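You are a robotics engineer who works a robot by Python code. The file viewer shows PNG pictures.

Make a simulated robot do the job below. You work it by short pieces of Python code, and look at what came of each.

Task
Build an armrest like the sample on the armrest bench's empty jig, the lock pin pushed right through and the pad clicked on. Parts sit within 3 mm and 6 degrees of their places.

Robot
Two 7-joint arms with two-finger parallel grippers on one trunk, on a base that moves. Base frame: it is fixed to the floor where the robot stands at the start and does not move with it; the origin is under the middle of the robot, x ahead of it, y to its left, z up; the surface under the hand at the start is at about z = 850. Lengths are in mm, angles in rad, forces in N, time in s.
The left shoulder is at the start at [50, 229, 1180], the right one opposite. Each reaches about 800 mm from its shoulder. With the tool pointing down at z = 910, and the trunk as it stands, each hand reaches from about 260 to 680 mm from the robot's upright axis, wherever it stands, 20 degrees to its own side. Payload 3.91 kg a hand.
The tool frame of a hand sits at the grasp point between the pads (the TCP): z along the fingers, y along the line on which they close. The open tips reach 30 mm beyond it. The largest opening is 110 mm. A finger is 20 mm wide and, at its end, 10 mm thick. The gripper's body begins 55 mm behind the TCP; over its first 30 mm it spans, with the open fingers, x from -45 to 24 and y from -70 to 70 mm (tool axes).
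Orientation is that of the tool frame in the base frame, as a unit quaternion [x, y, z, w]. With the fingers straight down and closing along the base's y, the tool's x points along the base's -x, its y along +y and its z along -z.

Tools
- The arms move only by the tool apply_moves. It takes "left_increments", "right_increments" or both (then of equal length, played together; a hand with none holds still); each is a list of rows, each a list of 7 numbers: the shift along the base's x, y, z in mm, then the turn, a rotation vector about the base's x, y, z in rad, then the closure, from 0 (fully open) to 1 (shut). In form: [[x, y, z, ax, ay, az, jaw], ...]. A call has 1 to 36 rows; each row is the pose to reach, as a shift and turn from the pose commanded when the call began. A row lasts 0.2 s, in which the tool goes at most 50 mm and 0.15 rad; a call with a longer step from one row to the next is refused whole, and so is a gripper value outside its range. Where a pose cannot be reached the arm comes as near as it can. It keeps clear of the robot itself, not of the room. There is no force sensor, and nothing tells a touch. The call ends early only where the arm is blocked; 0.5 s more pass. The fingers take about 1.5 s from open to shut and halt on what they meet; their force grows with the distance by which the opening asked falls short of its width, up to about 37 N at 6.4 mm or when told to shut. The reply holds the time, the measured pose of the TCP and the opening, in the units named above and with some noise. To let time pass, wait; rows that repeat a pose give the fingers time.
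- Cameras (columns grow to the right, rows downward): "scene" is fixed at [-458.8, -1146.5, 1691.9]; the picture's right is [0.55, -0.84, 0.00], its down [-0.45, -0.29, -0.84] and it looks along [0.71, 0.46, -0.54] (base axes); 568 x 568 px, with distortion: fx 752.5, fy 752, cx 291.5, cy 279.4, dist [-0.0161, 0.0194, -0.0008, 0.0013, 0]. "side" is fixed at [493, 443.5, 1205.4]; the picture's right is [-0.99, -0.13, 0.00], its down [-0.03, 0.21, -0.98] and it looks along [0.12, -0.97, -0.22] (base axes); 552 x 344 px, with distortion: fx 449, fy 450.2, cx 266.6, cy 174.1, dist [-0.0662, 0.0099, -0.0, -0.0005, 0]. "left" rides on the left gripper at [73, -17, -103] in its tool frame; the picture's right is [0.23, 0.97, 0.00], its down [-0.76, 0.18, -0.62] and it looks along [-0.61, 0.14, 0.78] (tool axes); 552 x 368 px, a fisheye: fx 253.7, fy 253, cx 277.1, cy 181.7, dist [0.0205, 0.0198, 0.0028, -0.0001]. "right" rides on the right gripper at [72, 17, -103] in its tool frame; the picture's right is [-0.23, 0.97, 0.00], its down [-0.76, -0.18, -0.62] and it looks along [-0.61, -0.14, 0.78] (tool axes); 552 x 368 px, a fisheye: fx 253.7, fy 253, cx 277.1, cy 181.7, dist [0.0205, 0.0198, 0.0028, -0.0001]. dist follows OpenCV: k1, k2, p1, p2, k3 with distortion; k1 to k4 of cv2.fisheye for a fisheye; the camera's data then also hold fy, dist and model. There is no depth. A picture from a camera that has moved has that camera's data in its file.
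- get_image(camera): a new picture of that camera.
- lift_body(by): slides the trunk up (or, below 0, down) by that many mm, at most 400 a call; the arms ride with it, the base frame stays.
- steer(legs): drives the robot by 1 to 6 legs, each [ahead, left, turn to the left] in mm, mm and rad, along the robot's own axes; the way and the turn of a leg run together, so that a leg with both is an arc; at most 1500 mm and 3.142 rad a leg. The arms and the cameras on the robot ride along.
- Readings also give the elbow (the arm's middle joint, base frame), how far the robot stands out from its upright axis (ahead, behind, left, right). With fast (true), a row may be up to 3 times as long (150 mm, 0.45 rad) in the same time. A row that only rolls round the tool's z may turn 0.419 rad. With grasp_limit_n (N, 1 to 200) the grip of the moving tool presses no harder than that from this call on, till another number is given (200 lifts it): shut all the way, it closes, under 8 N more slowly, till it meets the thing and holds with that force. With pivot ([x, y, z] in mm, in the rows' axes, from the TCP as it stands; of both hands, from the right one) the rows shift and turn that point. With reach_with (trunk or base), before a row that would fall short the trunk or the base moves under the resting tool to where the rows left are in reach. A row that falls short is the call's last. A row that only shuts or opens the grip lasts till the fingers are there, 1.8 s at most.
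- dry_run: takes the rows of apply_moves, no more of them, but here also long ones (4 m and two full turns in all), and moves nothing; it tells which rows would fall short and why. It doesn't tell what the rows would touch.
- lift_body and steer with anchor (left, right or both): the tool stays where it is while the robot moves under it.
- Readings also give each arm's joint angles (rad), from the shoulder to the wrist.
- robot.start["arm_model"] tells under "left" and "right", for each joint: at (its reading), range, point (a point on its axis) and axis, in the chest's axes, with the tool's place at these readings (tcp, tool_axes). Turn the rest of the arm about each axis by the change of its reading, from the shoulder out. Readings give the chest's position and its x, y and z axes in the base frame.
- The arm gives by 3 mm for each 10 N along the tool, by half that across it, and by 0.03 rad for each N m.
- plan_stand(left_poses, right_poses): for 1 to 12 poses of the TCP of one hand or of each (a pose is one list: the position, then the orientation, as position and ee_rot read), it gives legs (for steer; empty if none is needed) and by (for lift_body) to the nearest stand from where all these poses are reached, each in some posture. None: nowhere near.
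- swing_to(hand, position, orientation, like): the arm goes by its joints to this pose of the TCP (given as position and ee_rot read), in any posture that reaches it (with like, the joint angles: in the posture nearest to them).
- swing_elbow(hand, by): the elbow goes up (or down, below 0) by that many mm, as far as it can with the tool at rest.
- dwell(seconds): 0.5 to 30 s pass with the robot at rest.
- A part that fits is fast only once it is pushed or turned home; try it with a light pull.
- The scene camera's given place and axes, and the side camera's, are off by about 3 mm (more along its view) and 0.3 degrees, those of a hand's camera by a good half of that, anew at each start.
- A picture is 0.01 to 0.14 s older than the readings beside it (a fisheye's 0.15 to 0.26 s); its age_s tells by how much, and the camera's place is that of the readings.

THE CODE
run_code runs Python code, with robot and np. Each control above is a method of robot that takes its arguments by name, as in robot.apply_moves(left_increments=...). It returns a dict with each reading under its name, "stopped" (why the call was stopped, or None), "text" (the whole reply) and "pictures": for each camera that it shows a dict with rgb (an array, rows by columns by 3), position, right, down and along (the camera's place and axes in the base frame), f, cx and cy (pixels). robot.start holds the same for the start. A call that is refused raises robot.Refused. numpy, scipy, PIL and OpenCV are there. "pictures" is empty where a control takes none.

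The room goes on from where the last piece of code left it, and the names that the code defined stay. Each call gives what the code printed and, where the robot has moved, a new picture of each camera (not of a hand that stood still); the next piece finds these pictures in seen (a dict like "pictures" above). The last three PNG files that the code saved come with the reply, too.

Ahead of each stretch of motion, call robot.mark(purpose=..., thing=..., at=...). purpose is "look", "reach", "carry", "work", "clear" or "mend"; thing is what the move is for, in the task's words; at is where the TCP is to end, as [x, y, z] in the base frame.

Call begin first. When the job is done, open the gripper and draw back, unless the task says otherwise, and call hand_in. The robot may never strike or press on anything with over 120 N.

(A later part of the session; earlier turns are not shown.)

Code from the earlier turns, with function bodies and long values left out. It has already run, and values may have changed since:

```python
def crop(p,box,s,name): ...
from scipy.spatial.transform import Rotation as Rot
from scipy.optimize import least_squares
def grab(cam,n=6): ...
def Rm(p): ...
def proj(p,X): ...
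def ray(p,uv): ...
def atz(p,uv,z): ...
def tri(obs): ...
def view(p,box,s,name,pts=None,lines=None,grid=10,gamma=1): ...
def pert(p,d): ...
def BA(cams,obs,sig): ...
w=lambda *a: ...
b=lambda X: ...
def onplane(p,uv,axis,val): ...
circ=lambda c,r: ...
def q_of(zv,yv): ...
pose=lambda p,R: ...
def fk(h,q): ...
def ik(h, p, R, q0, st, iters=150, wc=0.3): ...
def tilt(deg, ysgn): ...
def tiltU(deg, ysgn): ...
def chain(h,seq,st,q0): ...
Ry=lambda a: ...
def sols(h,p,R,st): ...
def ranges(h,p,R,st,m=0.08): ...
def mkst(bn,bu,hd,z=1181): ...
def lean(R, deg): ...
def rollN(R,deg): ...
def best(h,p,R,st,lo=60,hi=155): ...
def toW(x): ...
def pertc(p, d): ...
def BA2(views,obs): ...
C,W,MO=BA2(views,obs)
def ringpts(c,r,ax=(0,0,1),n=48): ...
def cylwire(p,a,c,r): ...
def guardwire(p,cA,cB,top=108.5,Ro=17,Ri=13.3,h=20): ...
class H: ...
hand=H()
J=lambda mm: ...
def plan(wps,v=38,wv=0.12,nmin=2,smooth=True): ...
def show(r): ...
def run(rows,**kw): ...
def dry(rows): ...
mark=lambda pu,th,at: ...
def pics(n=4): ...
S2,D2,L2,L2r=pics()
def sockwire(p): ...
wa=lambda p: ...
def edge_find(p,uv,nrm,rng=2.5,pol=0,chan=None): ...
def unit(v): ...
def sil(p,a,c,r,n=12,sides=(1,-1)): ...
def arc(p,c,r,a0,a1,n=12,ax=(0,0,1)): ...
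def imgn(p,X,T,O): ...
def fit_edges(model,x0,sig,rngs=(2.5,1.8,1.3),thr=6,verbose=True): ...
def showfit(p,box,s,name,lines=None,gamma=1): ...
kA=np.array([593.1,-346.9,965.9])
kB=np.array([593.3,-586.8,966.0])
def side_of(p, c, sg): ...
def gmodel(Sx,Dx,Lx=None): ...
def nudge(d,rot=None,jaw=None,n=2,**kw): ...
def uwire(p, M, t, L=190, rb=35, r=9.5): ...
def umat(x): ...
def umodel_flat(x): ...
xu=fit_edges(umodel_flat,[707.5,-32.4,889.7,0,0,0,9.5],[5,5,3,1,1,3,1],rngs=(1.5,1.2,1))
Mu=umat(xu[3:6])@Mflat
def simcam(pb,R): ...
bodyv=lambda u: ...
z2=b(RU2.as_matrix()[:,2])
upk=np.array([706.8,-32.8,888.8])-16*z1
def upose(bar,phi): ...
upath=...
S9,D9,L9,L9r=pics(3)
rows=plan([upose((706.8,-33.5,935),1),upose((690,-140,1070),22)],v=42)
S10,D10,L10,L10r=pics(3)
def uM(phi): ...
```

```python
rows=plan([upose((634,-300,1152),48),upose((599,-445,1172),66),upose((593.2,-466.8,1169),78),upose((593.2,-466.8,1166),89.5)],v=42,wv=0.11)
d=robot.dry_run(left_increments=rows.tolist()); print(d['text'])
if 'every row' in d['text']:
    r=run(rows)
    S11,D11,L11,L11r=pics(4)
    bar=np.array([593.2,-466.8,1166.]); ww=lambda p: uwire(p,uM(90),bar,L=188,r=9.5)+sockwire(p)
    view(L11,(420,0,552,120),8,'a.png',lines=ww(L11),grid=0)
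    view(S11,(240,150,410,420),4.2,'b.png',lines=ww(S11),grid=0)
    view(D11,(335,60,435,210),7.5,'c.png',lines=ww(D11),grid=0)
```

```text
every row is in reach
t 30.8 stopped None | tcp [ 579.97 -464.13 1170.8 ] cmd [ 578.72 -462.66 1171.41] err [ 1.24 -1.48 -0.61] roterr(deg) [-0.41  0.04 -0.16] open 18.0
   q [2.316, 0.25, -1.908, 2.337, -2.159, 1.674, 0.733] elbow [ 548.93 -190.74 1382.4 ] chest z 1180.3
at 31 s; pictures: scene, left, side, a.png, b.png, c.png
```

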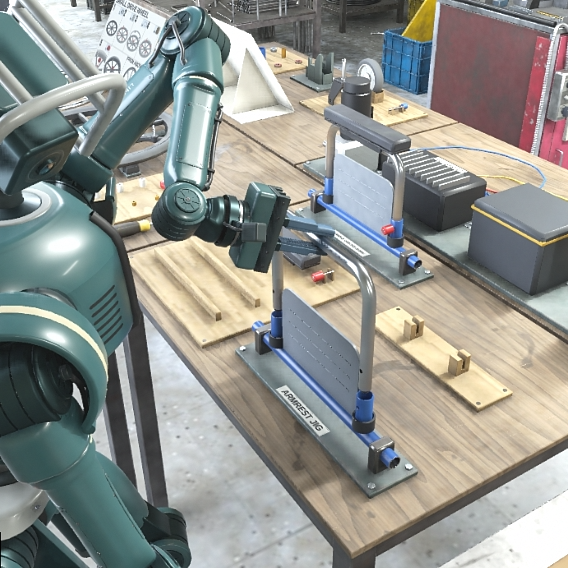

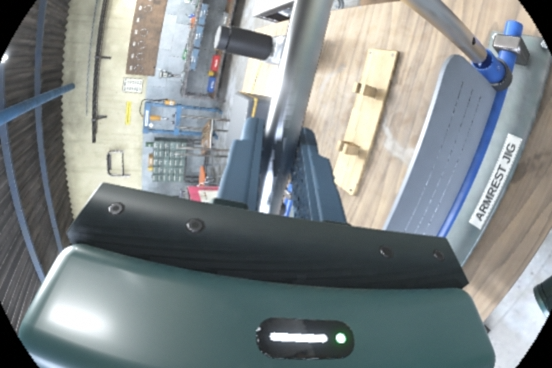

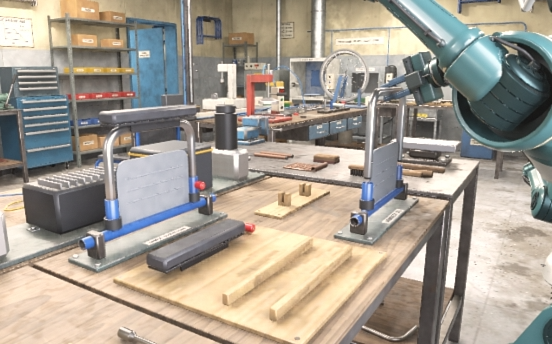

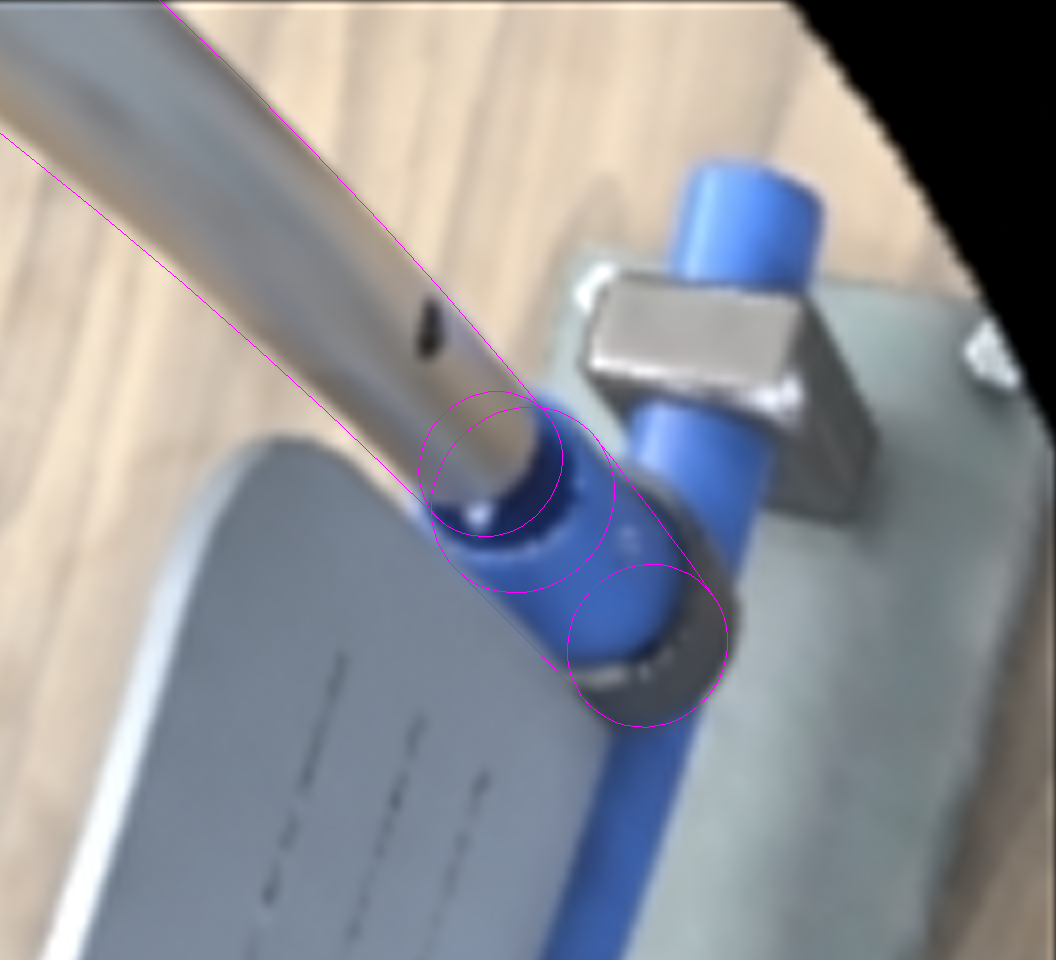

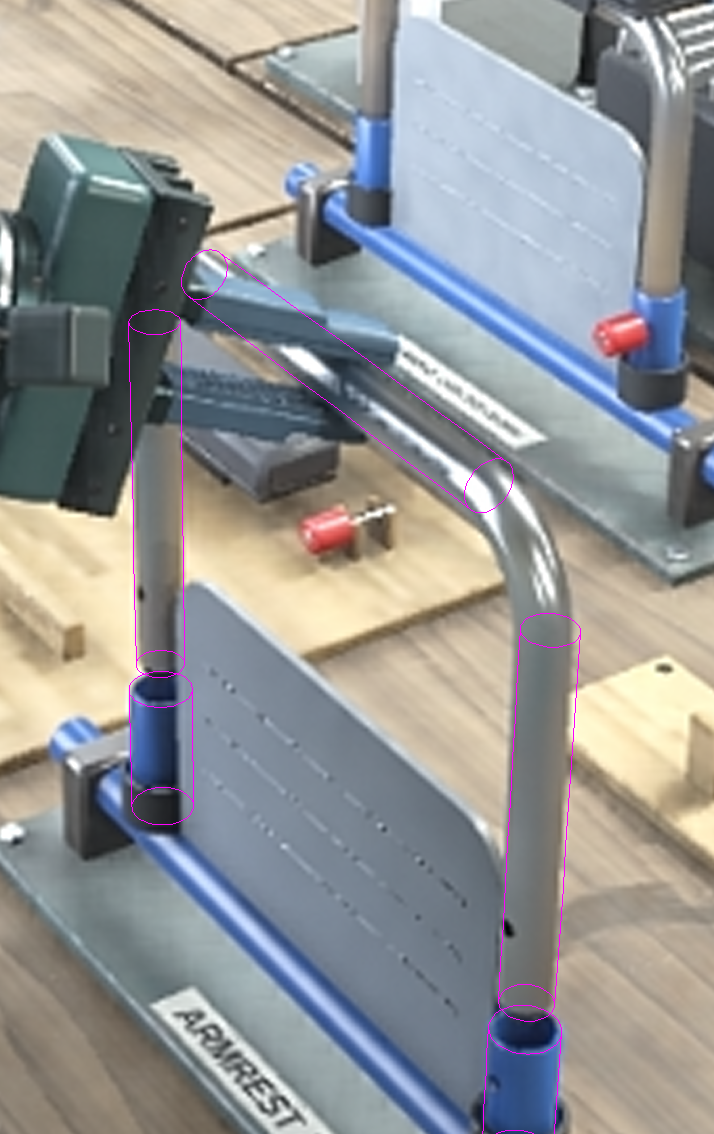

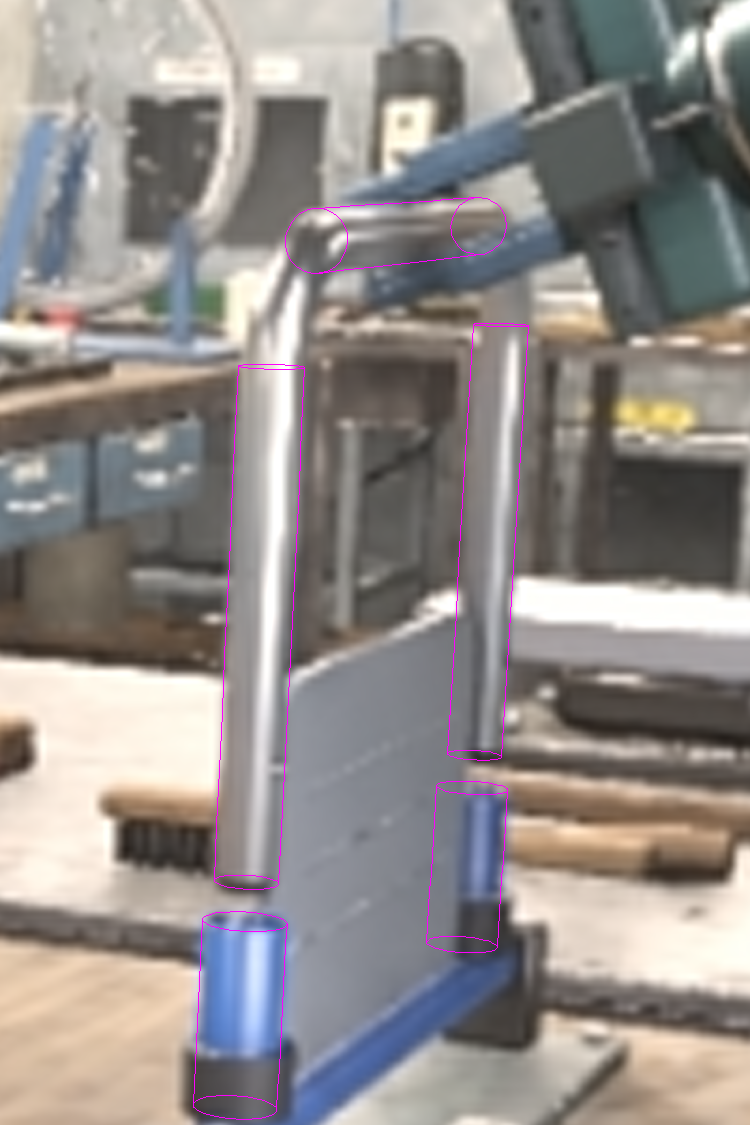

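```python
def upts(x):
    M=umat(x[3:6]); t=np.array(x[:3]); return lambda v: M@np.array(v,float)+t
def umodel(Sx,Dx,Lx=None,Lmax=180):
    def m(x):
        T=upts(x); r=x[6]; out=[]
        for sd in(1,-1):
            out.append((Sx,sil(Sx,T((0,-120,-45)),T((0,-120,-(Lmax if sd==side_of(Sx,kB,1) else 125))),r,30,(sd,)),0,None))
            out.append((Sx,sil(Sx,T((0,120,-95)),T((0,120,-(Lmax if sd==side_of(Sx,kA,-1) else 140))),r,20,(sd,)),0,None))
            out.append((Dx,sil(Dx,T((0,120,-45)),T((0,120,-Lmax)),r,30,(sd,)),0,None))
            out.append((Dx,sil(Dx,T((0,-120,-50)),T((0,-120,-(Lmax if sd==side_of(Dx,kB,-1) else 125))),r,25,(sd,)),0,None))
            out.append((Sx,sil(Sx,T((0,-80,0)),T((0,-25,0)),r,14,(sd,)),0,None))
            if Lx is not None: out.append((Lx,sil(Lx,T((0,-120,-95)),T((0,-120,-Lmax+5)),r,25,(sd,)),0,None))
        out.append((Dx,sil(Dx,T((0,80,0)),T((0,-60,0)),r,14),0,None))
        return out
    return m
xU=fit_edges(umodel(S11,D11),[592,-468,1164,0,0,0,9.5],[5,5,5,3,5,3,.3],rngs=(2,1.5,1.0),thr=4)
T=upts(xU); print('tipA',T((0,120,-188))-kA,'tipB',T((0,-120,-188))-kB)
wl=lambda p: uwire(p,umat(xU[3:6]),xU[:3],L=188,r=9.5)+sockwire(p)
showfit(S11,(255,235,395,415),6,'a.png')
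showfit(D11,(350,80,420,195),10,'b.png')
view(L11,(440,20,530,100),11,'c.png',lines=wl(L11),grid=0)
```

```text
x [ 591.51 -465.97 1162.3     0.26   -2.36   -0.59    9.18] sd [0.18 0.24 0.19 0.24 0.32 0.07 0.05] 
 res [(0.04, 29), (-0.14, 19), (-0.02, 30), (0.04, 25), (0.14, 7), (0.04, 30), (-0.14, 19), (-1.09, 0), (-0.18, 5), (0.12, 12), (-0.01, 17)]
tipA [1.35 1.33 8.67] tipB [-0.04  1.24  8.05]
at 31 s; pictures: a.png, b.png, c.png
```

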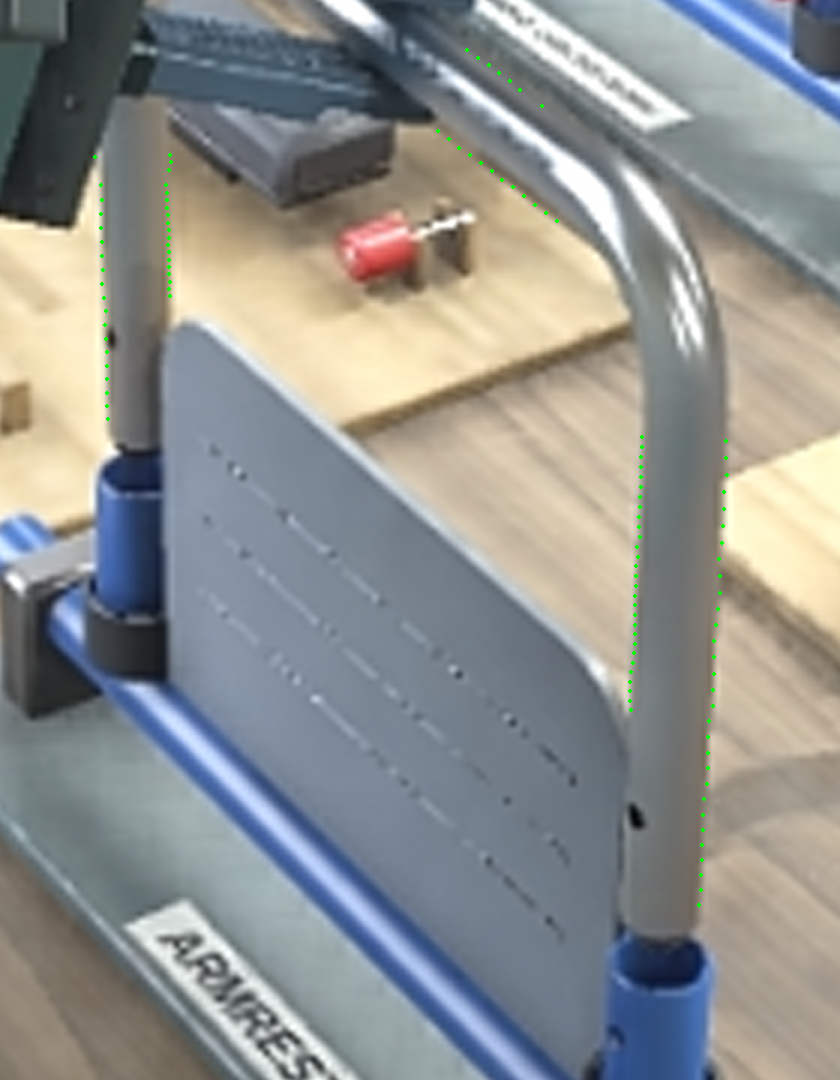

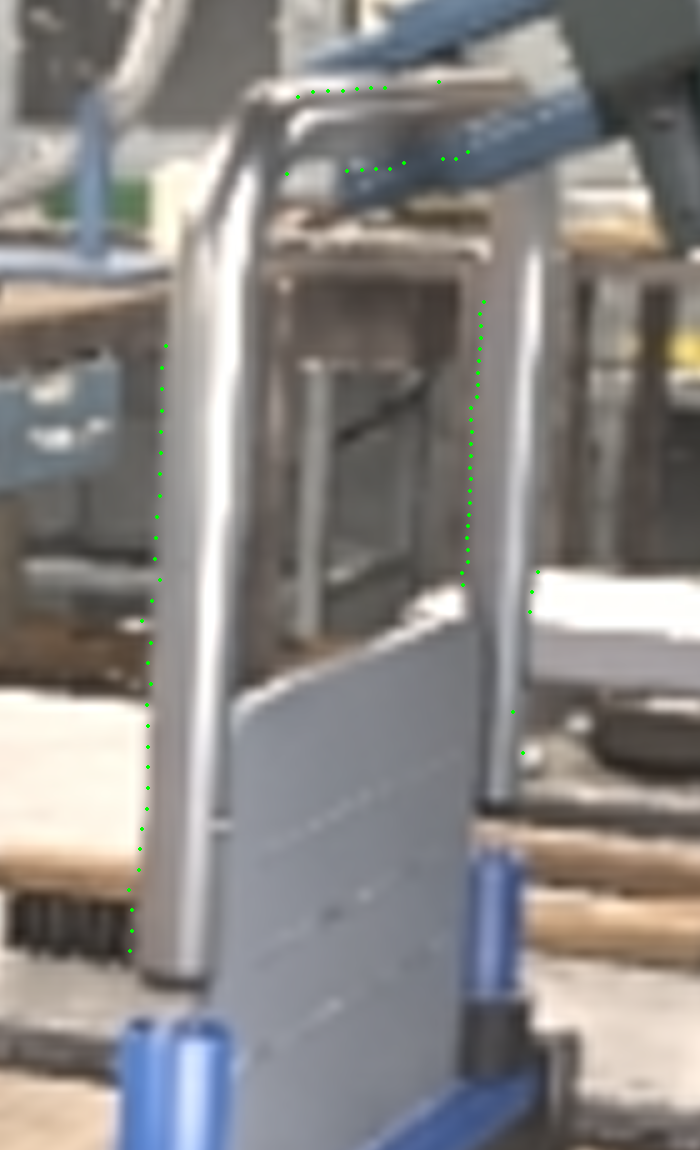

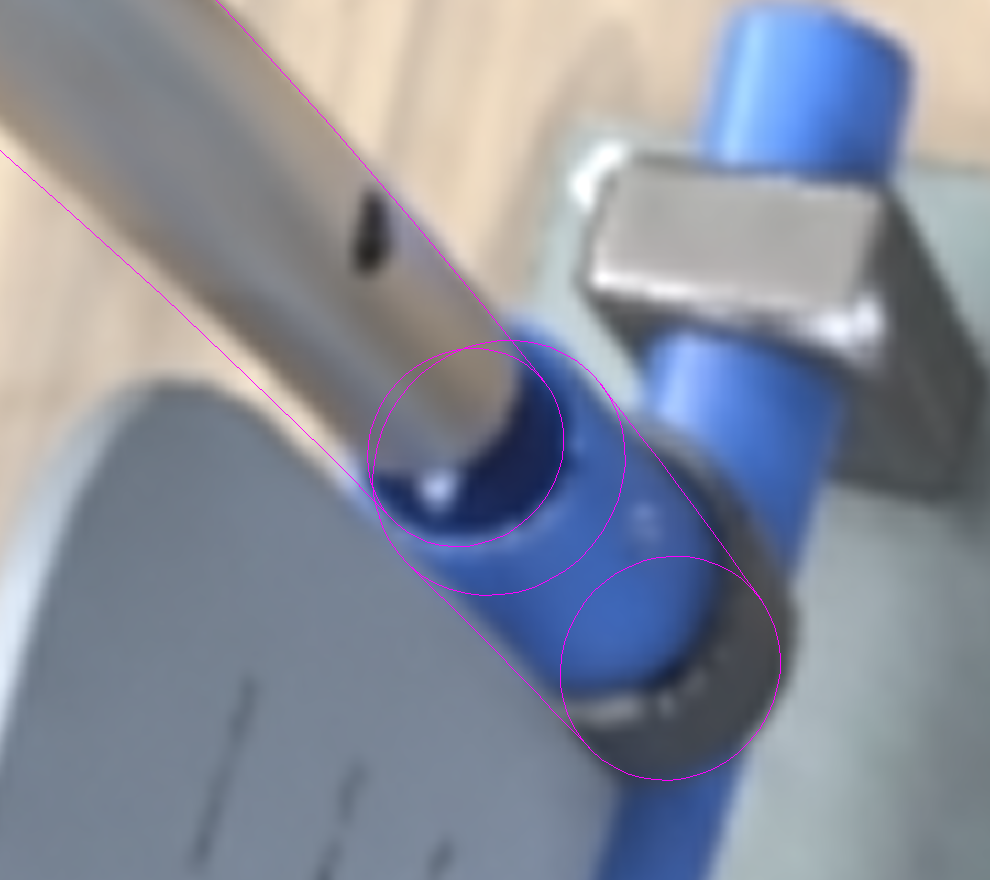

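```python
S12,D12,L12,L12r=pics(4)
print(L11r['position'],L12r['position'],L11r['along'],L12r['along'],L11r['age_s'],L12r['age_s'])
pp=np.array([W['bolt2'],W['bolt3']])
view(L12,(440,0,552,100),9,'c.png',lines=wl(L12),pts=pp,grid=0)
view(L11,(440,0,552,100),9,'b.png',lines=wl(L11),pts=pp,grid=0)
print(np.abs(L12['rgb']-L11['rgb']).mean(),np.abs(S12['rgb']-S11['rgb']).mean())
```

```text
[ 219.1 -659.1 1228.6] [ 219.1 -659.1 1228.6] [ 0.89  0.01 -0.46] [ 0.89  0.01 -0.46] 0.151 0.151
4.4722075 0.4307052
at 31 s; pictures: c.png, b.png
```

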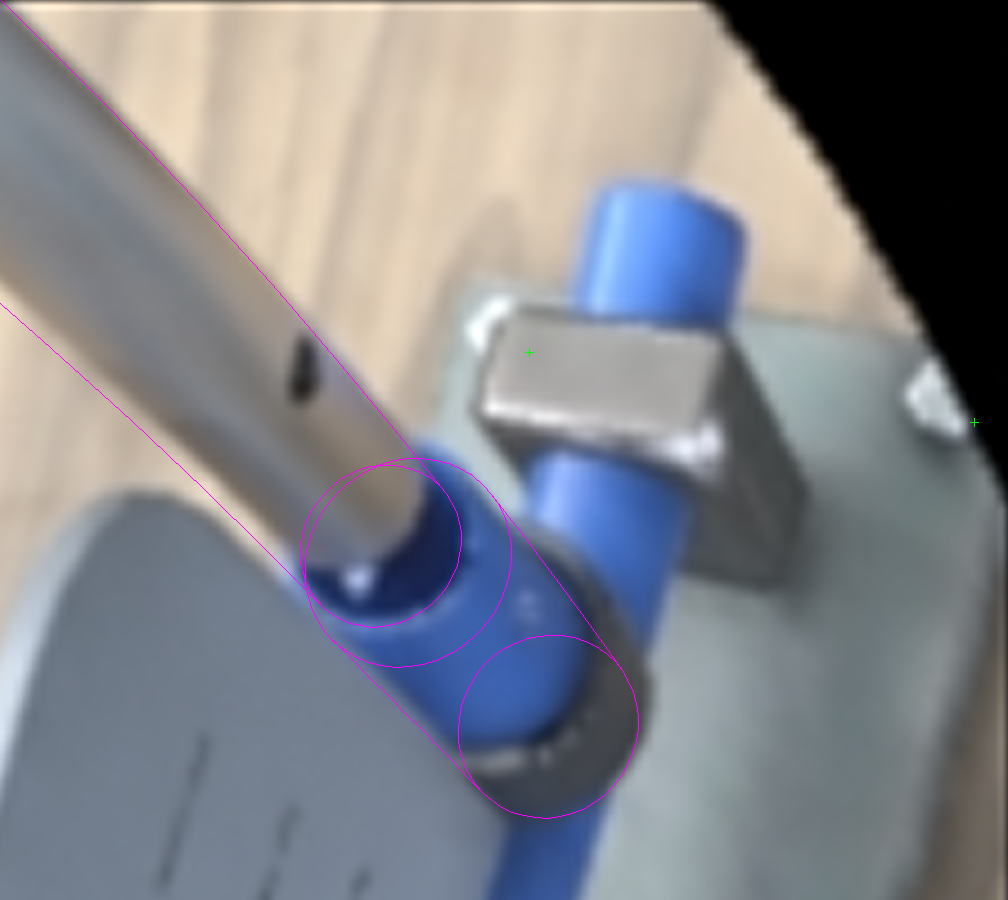

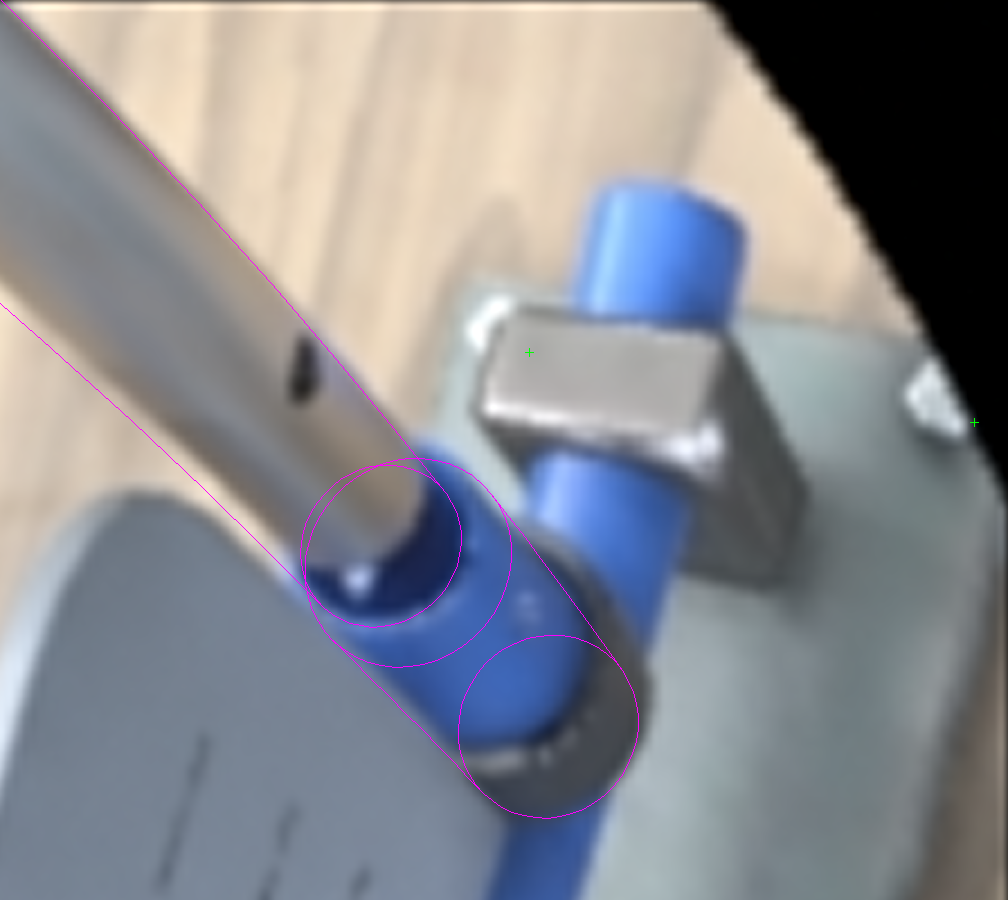

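```python
print(S12['age_s'],D12['age_s'])
r=robot.dwell(seconds=0.5); show(r)
S12,D12,L12,L12r=pics(4)
def umodel(Sx,Dx,Lx=None,Lmax=180):
    def m(x):
        T=upts(x); r=x[6]; out=[]
        for sd in(1,-1):
            out.append((Sx,sil(Sx,T((0,-120,-45)),T((0,-120,-(Lmax if sd==side_of(Sx,kB,1) else 125))),r,30,(sd,)),0,None))
            out.append((Sx,sil(Sx,T((0,120,-95)),T((0,120,-(Lmax if sd==side_of(Sx,kA,-1) else 140))),r,20,(sd,)),0,None))
            if sd==side_of(Dx,kA,1): out.append((Dx,sil(Dx,T((0,120,-45)),T((0,120,-Lmax)),r,30,(sd,)),0,None))
            out.append((Dx,sil(Dx,T((0,-120,-50)),T((0,-120,-(Lmax if sd==side_of(Dx,kB,-1) else 125))),r,25,(sd,)),0,None))
            out.append((Sx,sil(Sx,T((0,-80,0)),T((0,-25,0)),r,14,(sd,)),0,None))
            if Lx is not None: out.append((Lx,sil(Lx,T((0,-120,-95)),T((0,-120,-Lmax+5)),r,25,(sd,)),0,None))
        return out
    return m
xU=fit_edges(umodel(S12,D12),[592,-467,1165,0,0,0,9.3],[5,5,5,3,5,3,.3],rngs=(2,1.5,1.0),thr=4)
T=upts(xU); print('tipA',T((0,120,-188))-kA,'tipB',T((0,-120,-188))-kB)
view(L12,(440,0,552,100),9,'c.png',lines=wl(L12),pts=pp,grid=0)
view(D12,(350,140,420,200),14,'b.png',lines=wl(D12),grid=0)
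```

```text
0.123 0.09
t 31.3 stopped None | tcp [ 579.93 -464.04 1170.5 ] cmd [ 578.72 -462.66 1171.41] err [ 1.2  -1.39 -0.91] roterr(deg) [-0.35  0.11 -0.14] open 18.0
   q [2.316, 0.25, -1.908, 2.337, -2.157, 1.674, 0.733] elbow [ 548.93 -190.74 1382.4 ] chest z 1180.3
x [ 592.5  -464.42 1159.17   -2.13   -2.21   -0.6     9.01] sd [0.28 0.39 0.47 0.42 0.47 0.07 0.05] 
 res [(0.12, 29), (-0.05, 20), (-0.02, 29), (-0.02, 24), (-0.29, 14), (0.12, 30), (-0.03, 20), (-0.41, 9), (-0.18, 14)]
tipA [ 2.18 -0.88  3.18] tipB [ 0.77 -0.94  7.34]
at 31 s; pictures: scene, side, c.png, b.png
```

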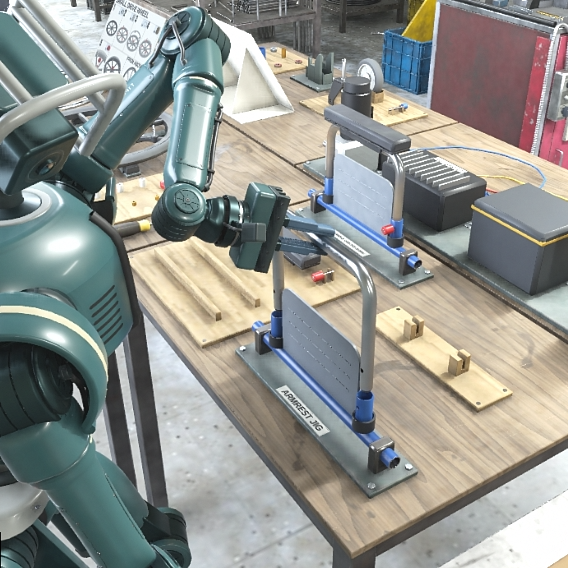

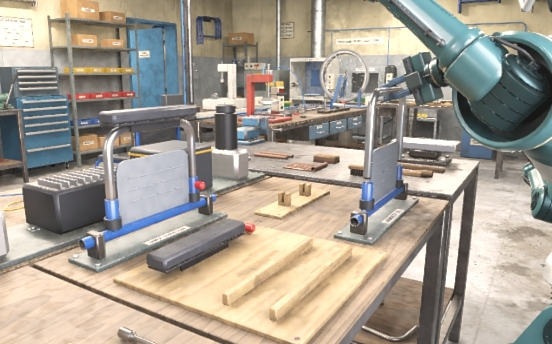

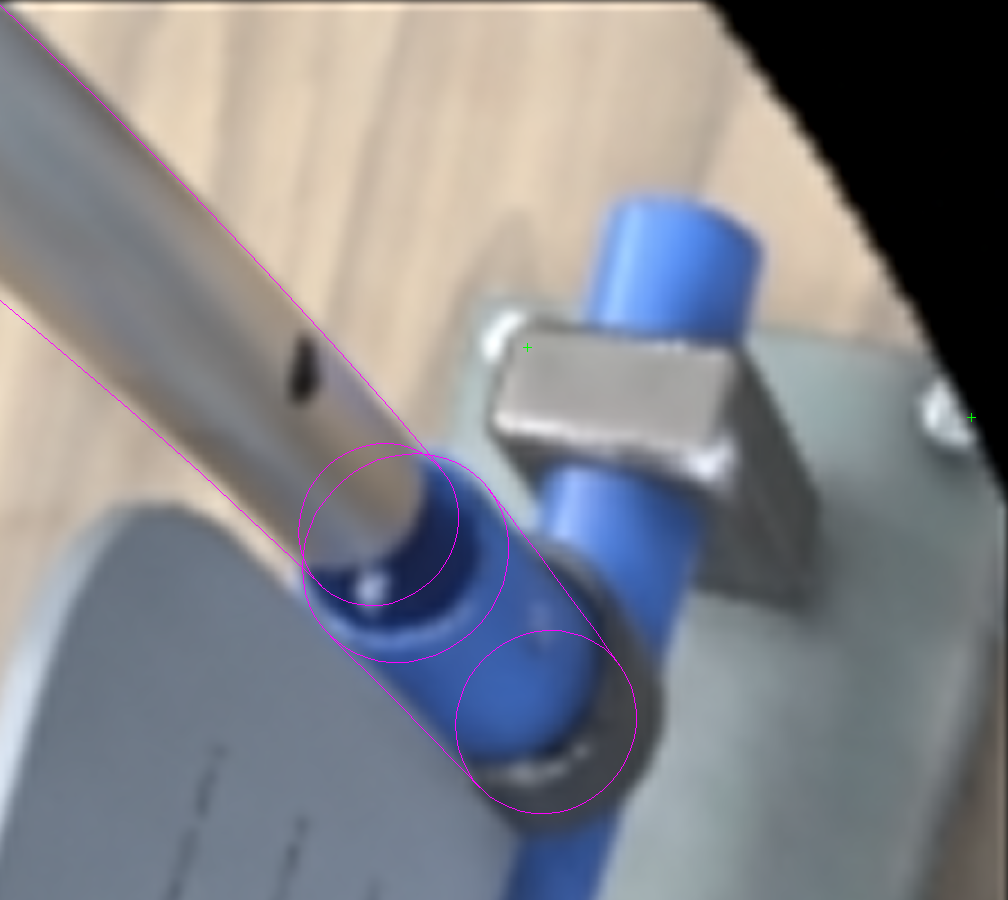

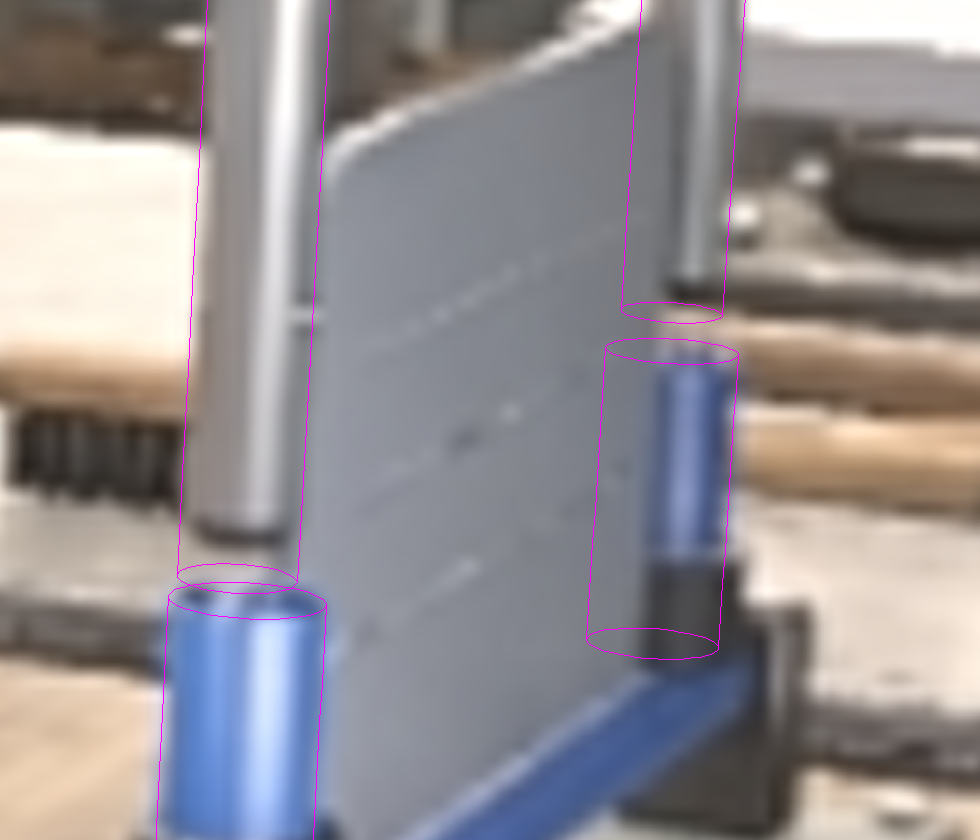

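```python
def rotcam(p,a): return pertc(p,np.r_[0,0,0,np.array(a)/250.])
# align the hand picture on static features: rail, socket rim
railc=np.array([593.2,0,895.3])
def lstat(Lx):
    def m(a):
        q=rotcam(Lx,np.r_[a,0]); return [(q,arc(q,kB,10.2,-70,70,16),0,None),(q,sil(q,railc+[0,-668,0],railc+[0,-648,0],11,8),0,None),(q,sil(q,railc+[0,-560,0],railc+[0,-470,0],11,20,(side_of(q,kB,-1),)),0,None)]
    return m
def bolts_align(Lx,pts,uvs):
    s=least_squares(lambda a:(proj(rotcam(Lx,np.r_[a,0]),pts)-np.array(uvs)).ravel(),[0,0]); print(s.x,s.fun); return rotcam(Lx,np.r_[s.x,0])
La=bolts_align(L12,np.array([W['bolt2'],W['bolt3']]),[(440+950/9-.44,415/9-.44),(440+512/9-.44,338/9-.44)])
for use in (None,La):
    xU=fit_edges(umodel(S12,D12,use),[592,-467,1165,0,-2,0,9.3],[5,5,.3,.2,5,3,.3],rngs=(2,1.5,1.0),thr=4)
    T=upts(xU); print('tipA',T((0,120,-188))-kA,'tipB',T((0,-120,-188))-kB)
showfit(La,(440,15,530,100),11,'c.png',lines=wl(La)+[ringpts(kB,10.2)])
showfit(S12,(255,235,395,415),6,'a.png',lines=wl(S12))
```

```text
[-1.64  2.29] [ 0.28 -0.24 -0.32  0.22]
x [ 591.45 -465.91 1161.17   -0.42   -3.94   -0.55    9.03] sd [0.29 0.37 0.47 0.38 0.47 0.07 0.05] 
 res [(0.13, 29), (-0.06, 19), (-0.05, 30), (0.06, 25), (-0.46, 14), (0.11, 30), (0.0, 20), (-0.43, 11), (-0.2, 13)]
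tipA [2.8  0.31 6.89] tipB [1.5  0.21 7.63]
x [ 591.9  -465.96 1160.44   -1.35   -2.35   -0.79    9.17] sd [0.18 0.19 0.3  0.18 0.27 0.06 0.03] 
 res [(0.05, 28), (-0.08, 20), (0.12, 28), (0.29, 25), (-0.54, 14), (0.01, 25), (0.02, 30), (-0.22, 20), (-0.2, 8), (-0.21, 14), (0.09, 23)]
tipA [ 1.92 -1.19  5.22] tipB [ 0.12 -1.27  7.81]
at 31 s; pictures: c.png, a.png
```

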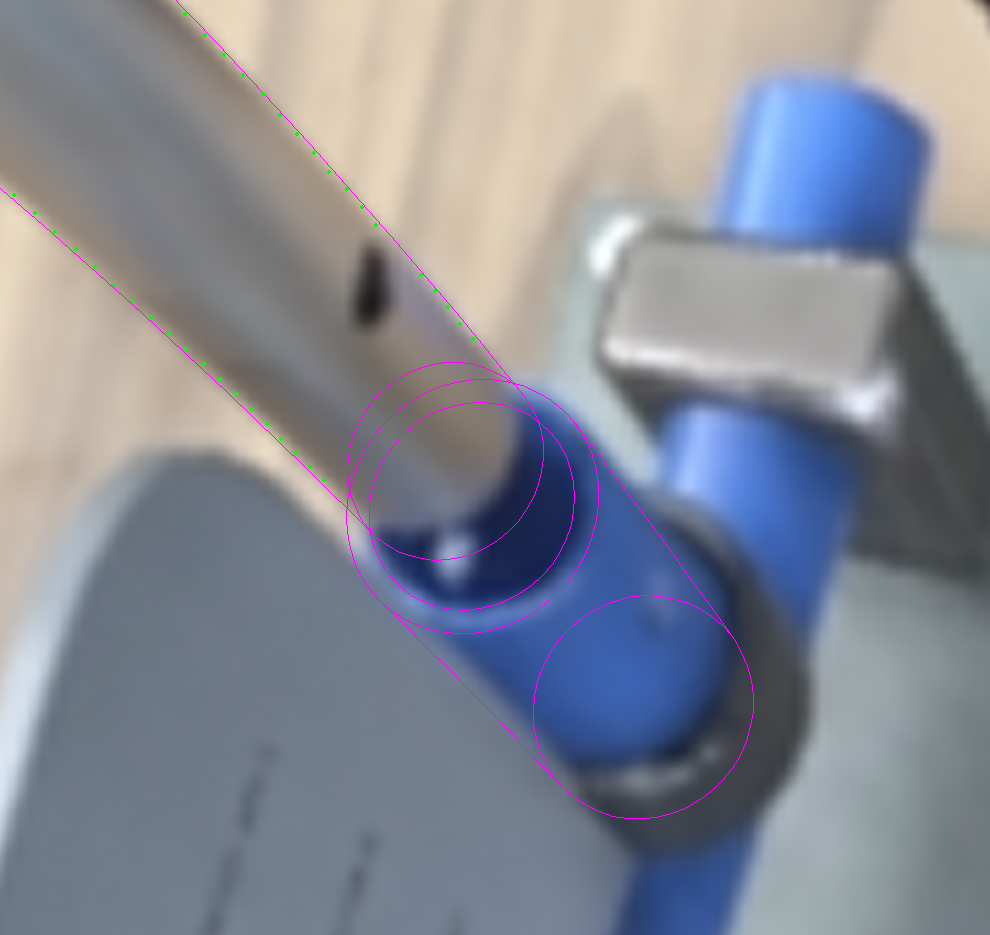

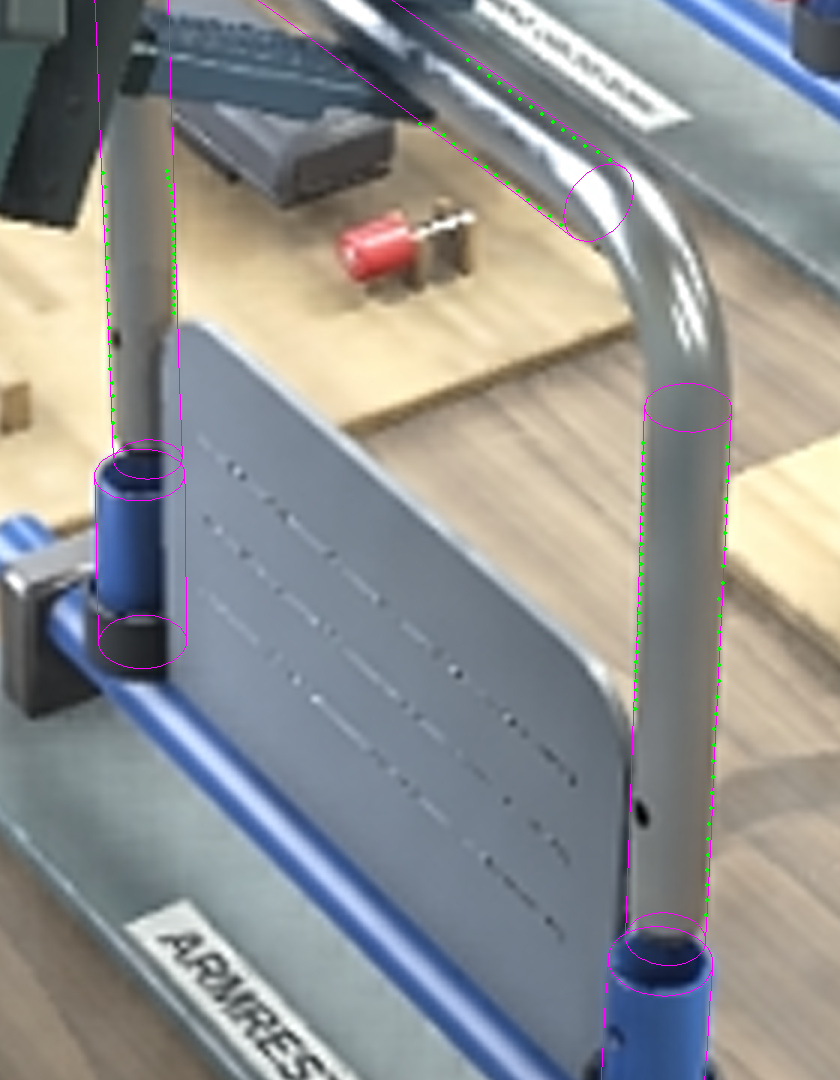

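```python
def pivot_pose(piv,d,rot):
    Rr=Rot.from_rotvec(w(np.radians(rot))); pw=w(piv)
    return (b(pw+w(d)+Rr.apply(hand.p-pw)),Rr*hand.R,None)
barc=b(hand.p)+14*z2
a1=pivot_pose(barc,[1.2,0.8,-5],[0.2,0.85,0.3]); a2=(a1[0]+[0,0,-5],a1[1],None); a3=(a1[0]+[0,0,-10.5],a1[1],None)
mark('carry','U-tube (armrest hoop)',a3[0])
def rows_of(lst): return np.array([np.r_[w(p)-hand.p,((R if R is not None else hand.R)*hand.R.inv()).as_rotvec(),hand.j if j is None else j] for p,R,j in lst])
r=run(rows_of([a1,a2,a3]))
S13,D13,L13,L13r=pics(2)
view(S13,(255,235,395,425),6,'a.png',grid=0)
view(D13,(350,140,420,200),14,'b.png',grid=0)
```

```text
t 32.1 stopped None | tcp [ 580.23 -462.8  1155.8 ] cmd [ 579.98 -461.94 1156.11] err [ 0.26 -0.86 -0.31] roterr(deg) [-0.03  0.17 -0.02] open 18.0
   q [2.286, 0.232, -1.929, 2.337, -2.171, 1.682, 0.759] elbow [ 552.18 -198.49 1371.9 ] chest z 1180.3
at 32 s; pictures: scene, left, side, a.png, b.png
```

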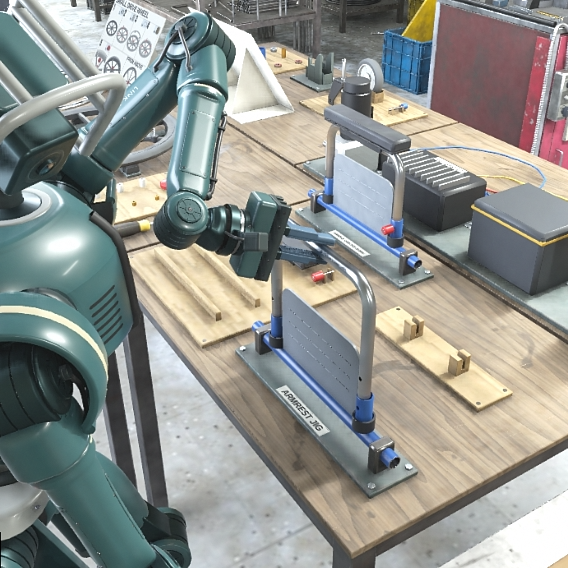

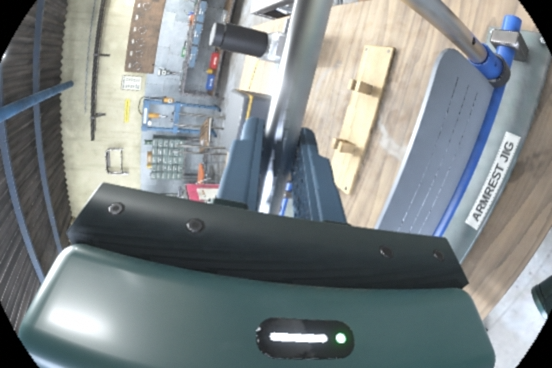

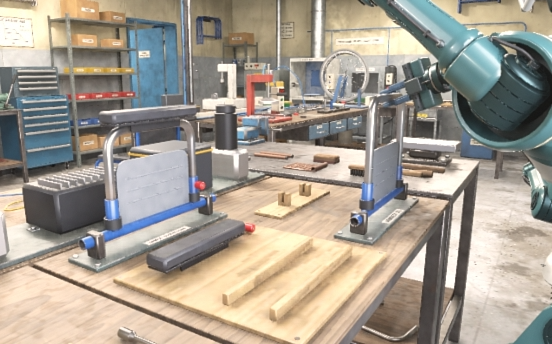

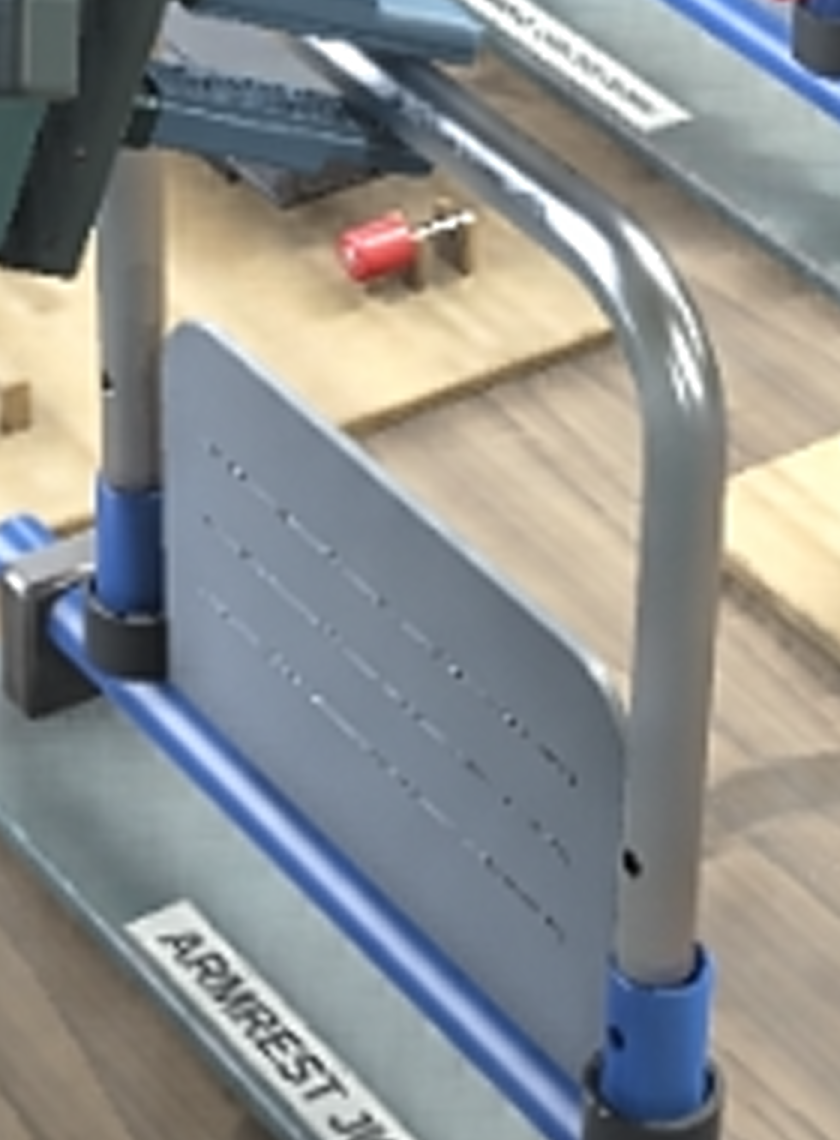

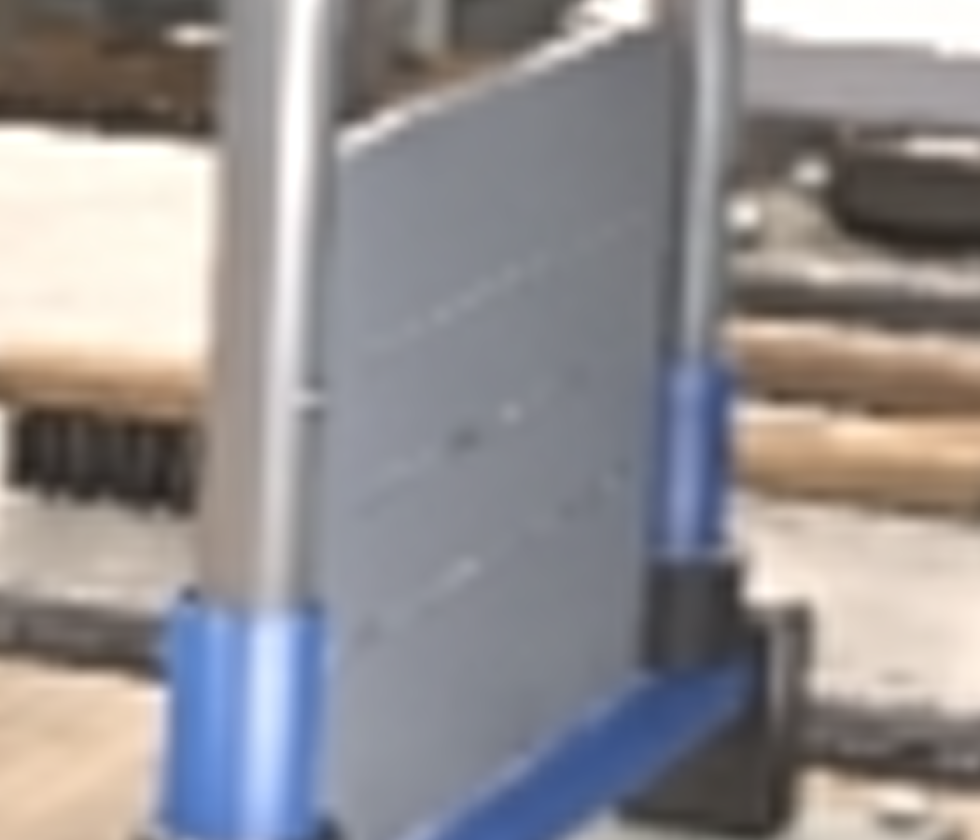

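```python
hl=onplane(S13,(359.6,378.3),0,583.8); hs=onplane(S13,(357.2,407.7),0,581.2); print(hl,hs)
print('far hole of socket in L2',onplane(L2,(410+574/8-.44,20+446/8-.44),0,605.4))
dz=hl[2]-hs[2]; p1=b(hand.p)+[0,0,-(dz+2.0)]
rows=plan([(p1,None,None)],v=14); d=robot.dry_run(left_increments=rows.tolist()); print(dz,d['text'])
if 'every row' in d['text'] and 45<dz<62:
    mark('carry','U-tube (armrest hoop)',p1); r=run(rows)
    S14,D14,L14,L14r=pics(3)
    view(S14,(255,235,395,425),6,'a.png',grid=0)
    view(L14,(440,0,552,100),9,'c.png',grid=0)
```

```text
[ 583.8  -584.91  999.58] [ 581.2  -586.59  946.92]
far hole of socket in L2 [ 605.4  -587.3   947.02]
52.65968917223131 every row is in reach
t 33.6 stopped None | tcp [ 580.39 -461.96 1103.4 ] cmd [ 579.98 -461.94 1101.45] err [ 0.42 -0.01  1.95] roterr(deg) [-0.07  0.12  0.02] open 18.0
   q [2.171, 0.159, -2.039, 2.347, -2.3, 1.721, 0.885] elbow [ 565.94 -228.27 1346.9 ] chest z 1180.4
at 34 s; pictures: scene, left, side, a.png, c.png
```

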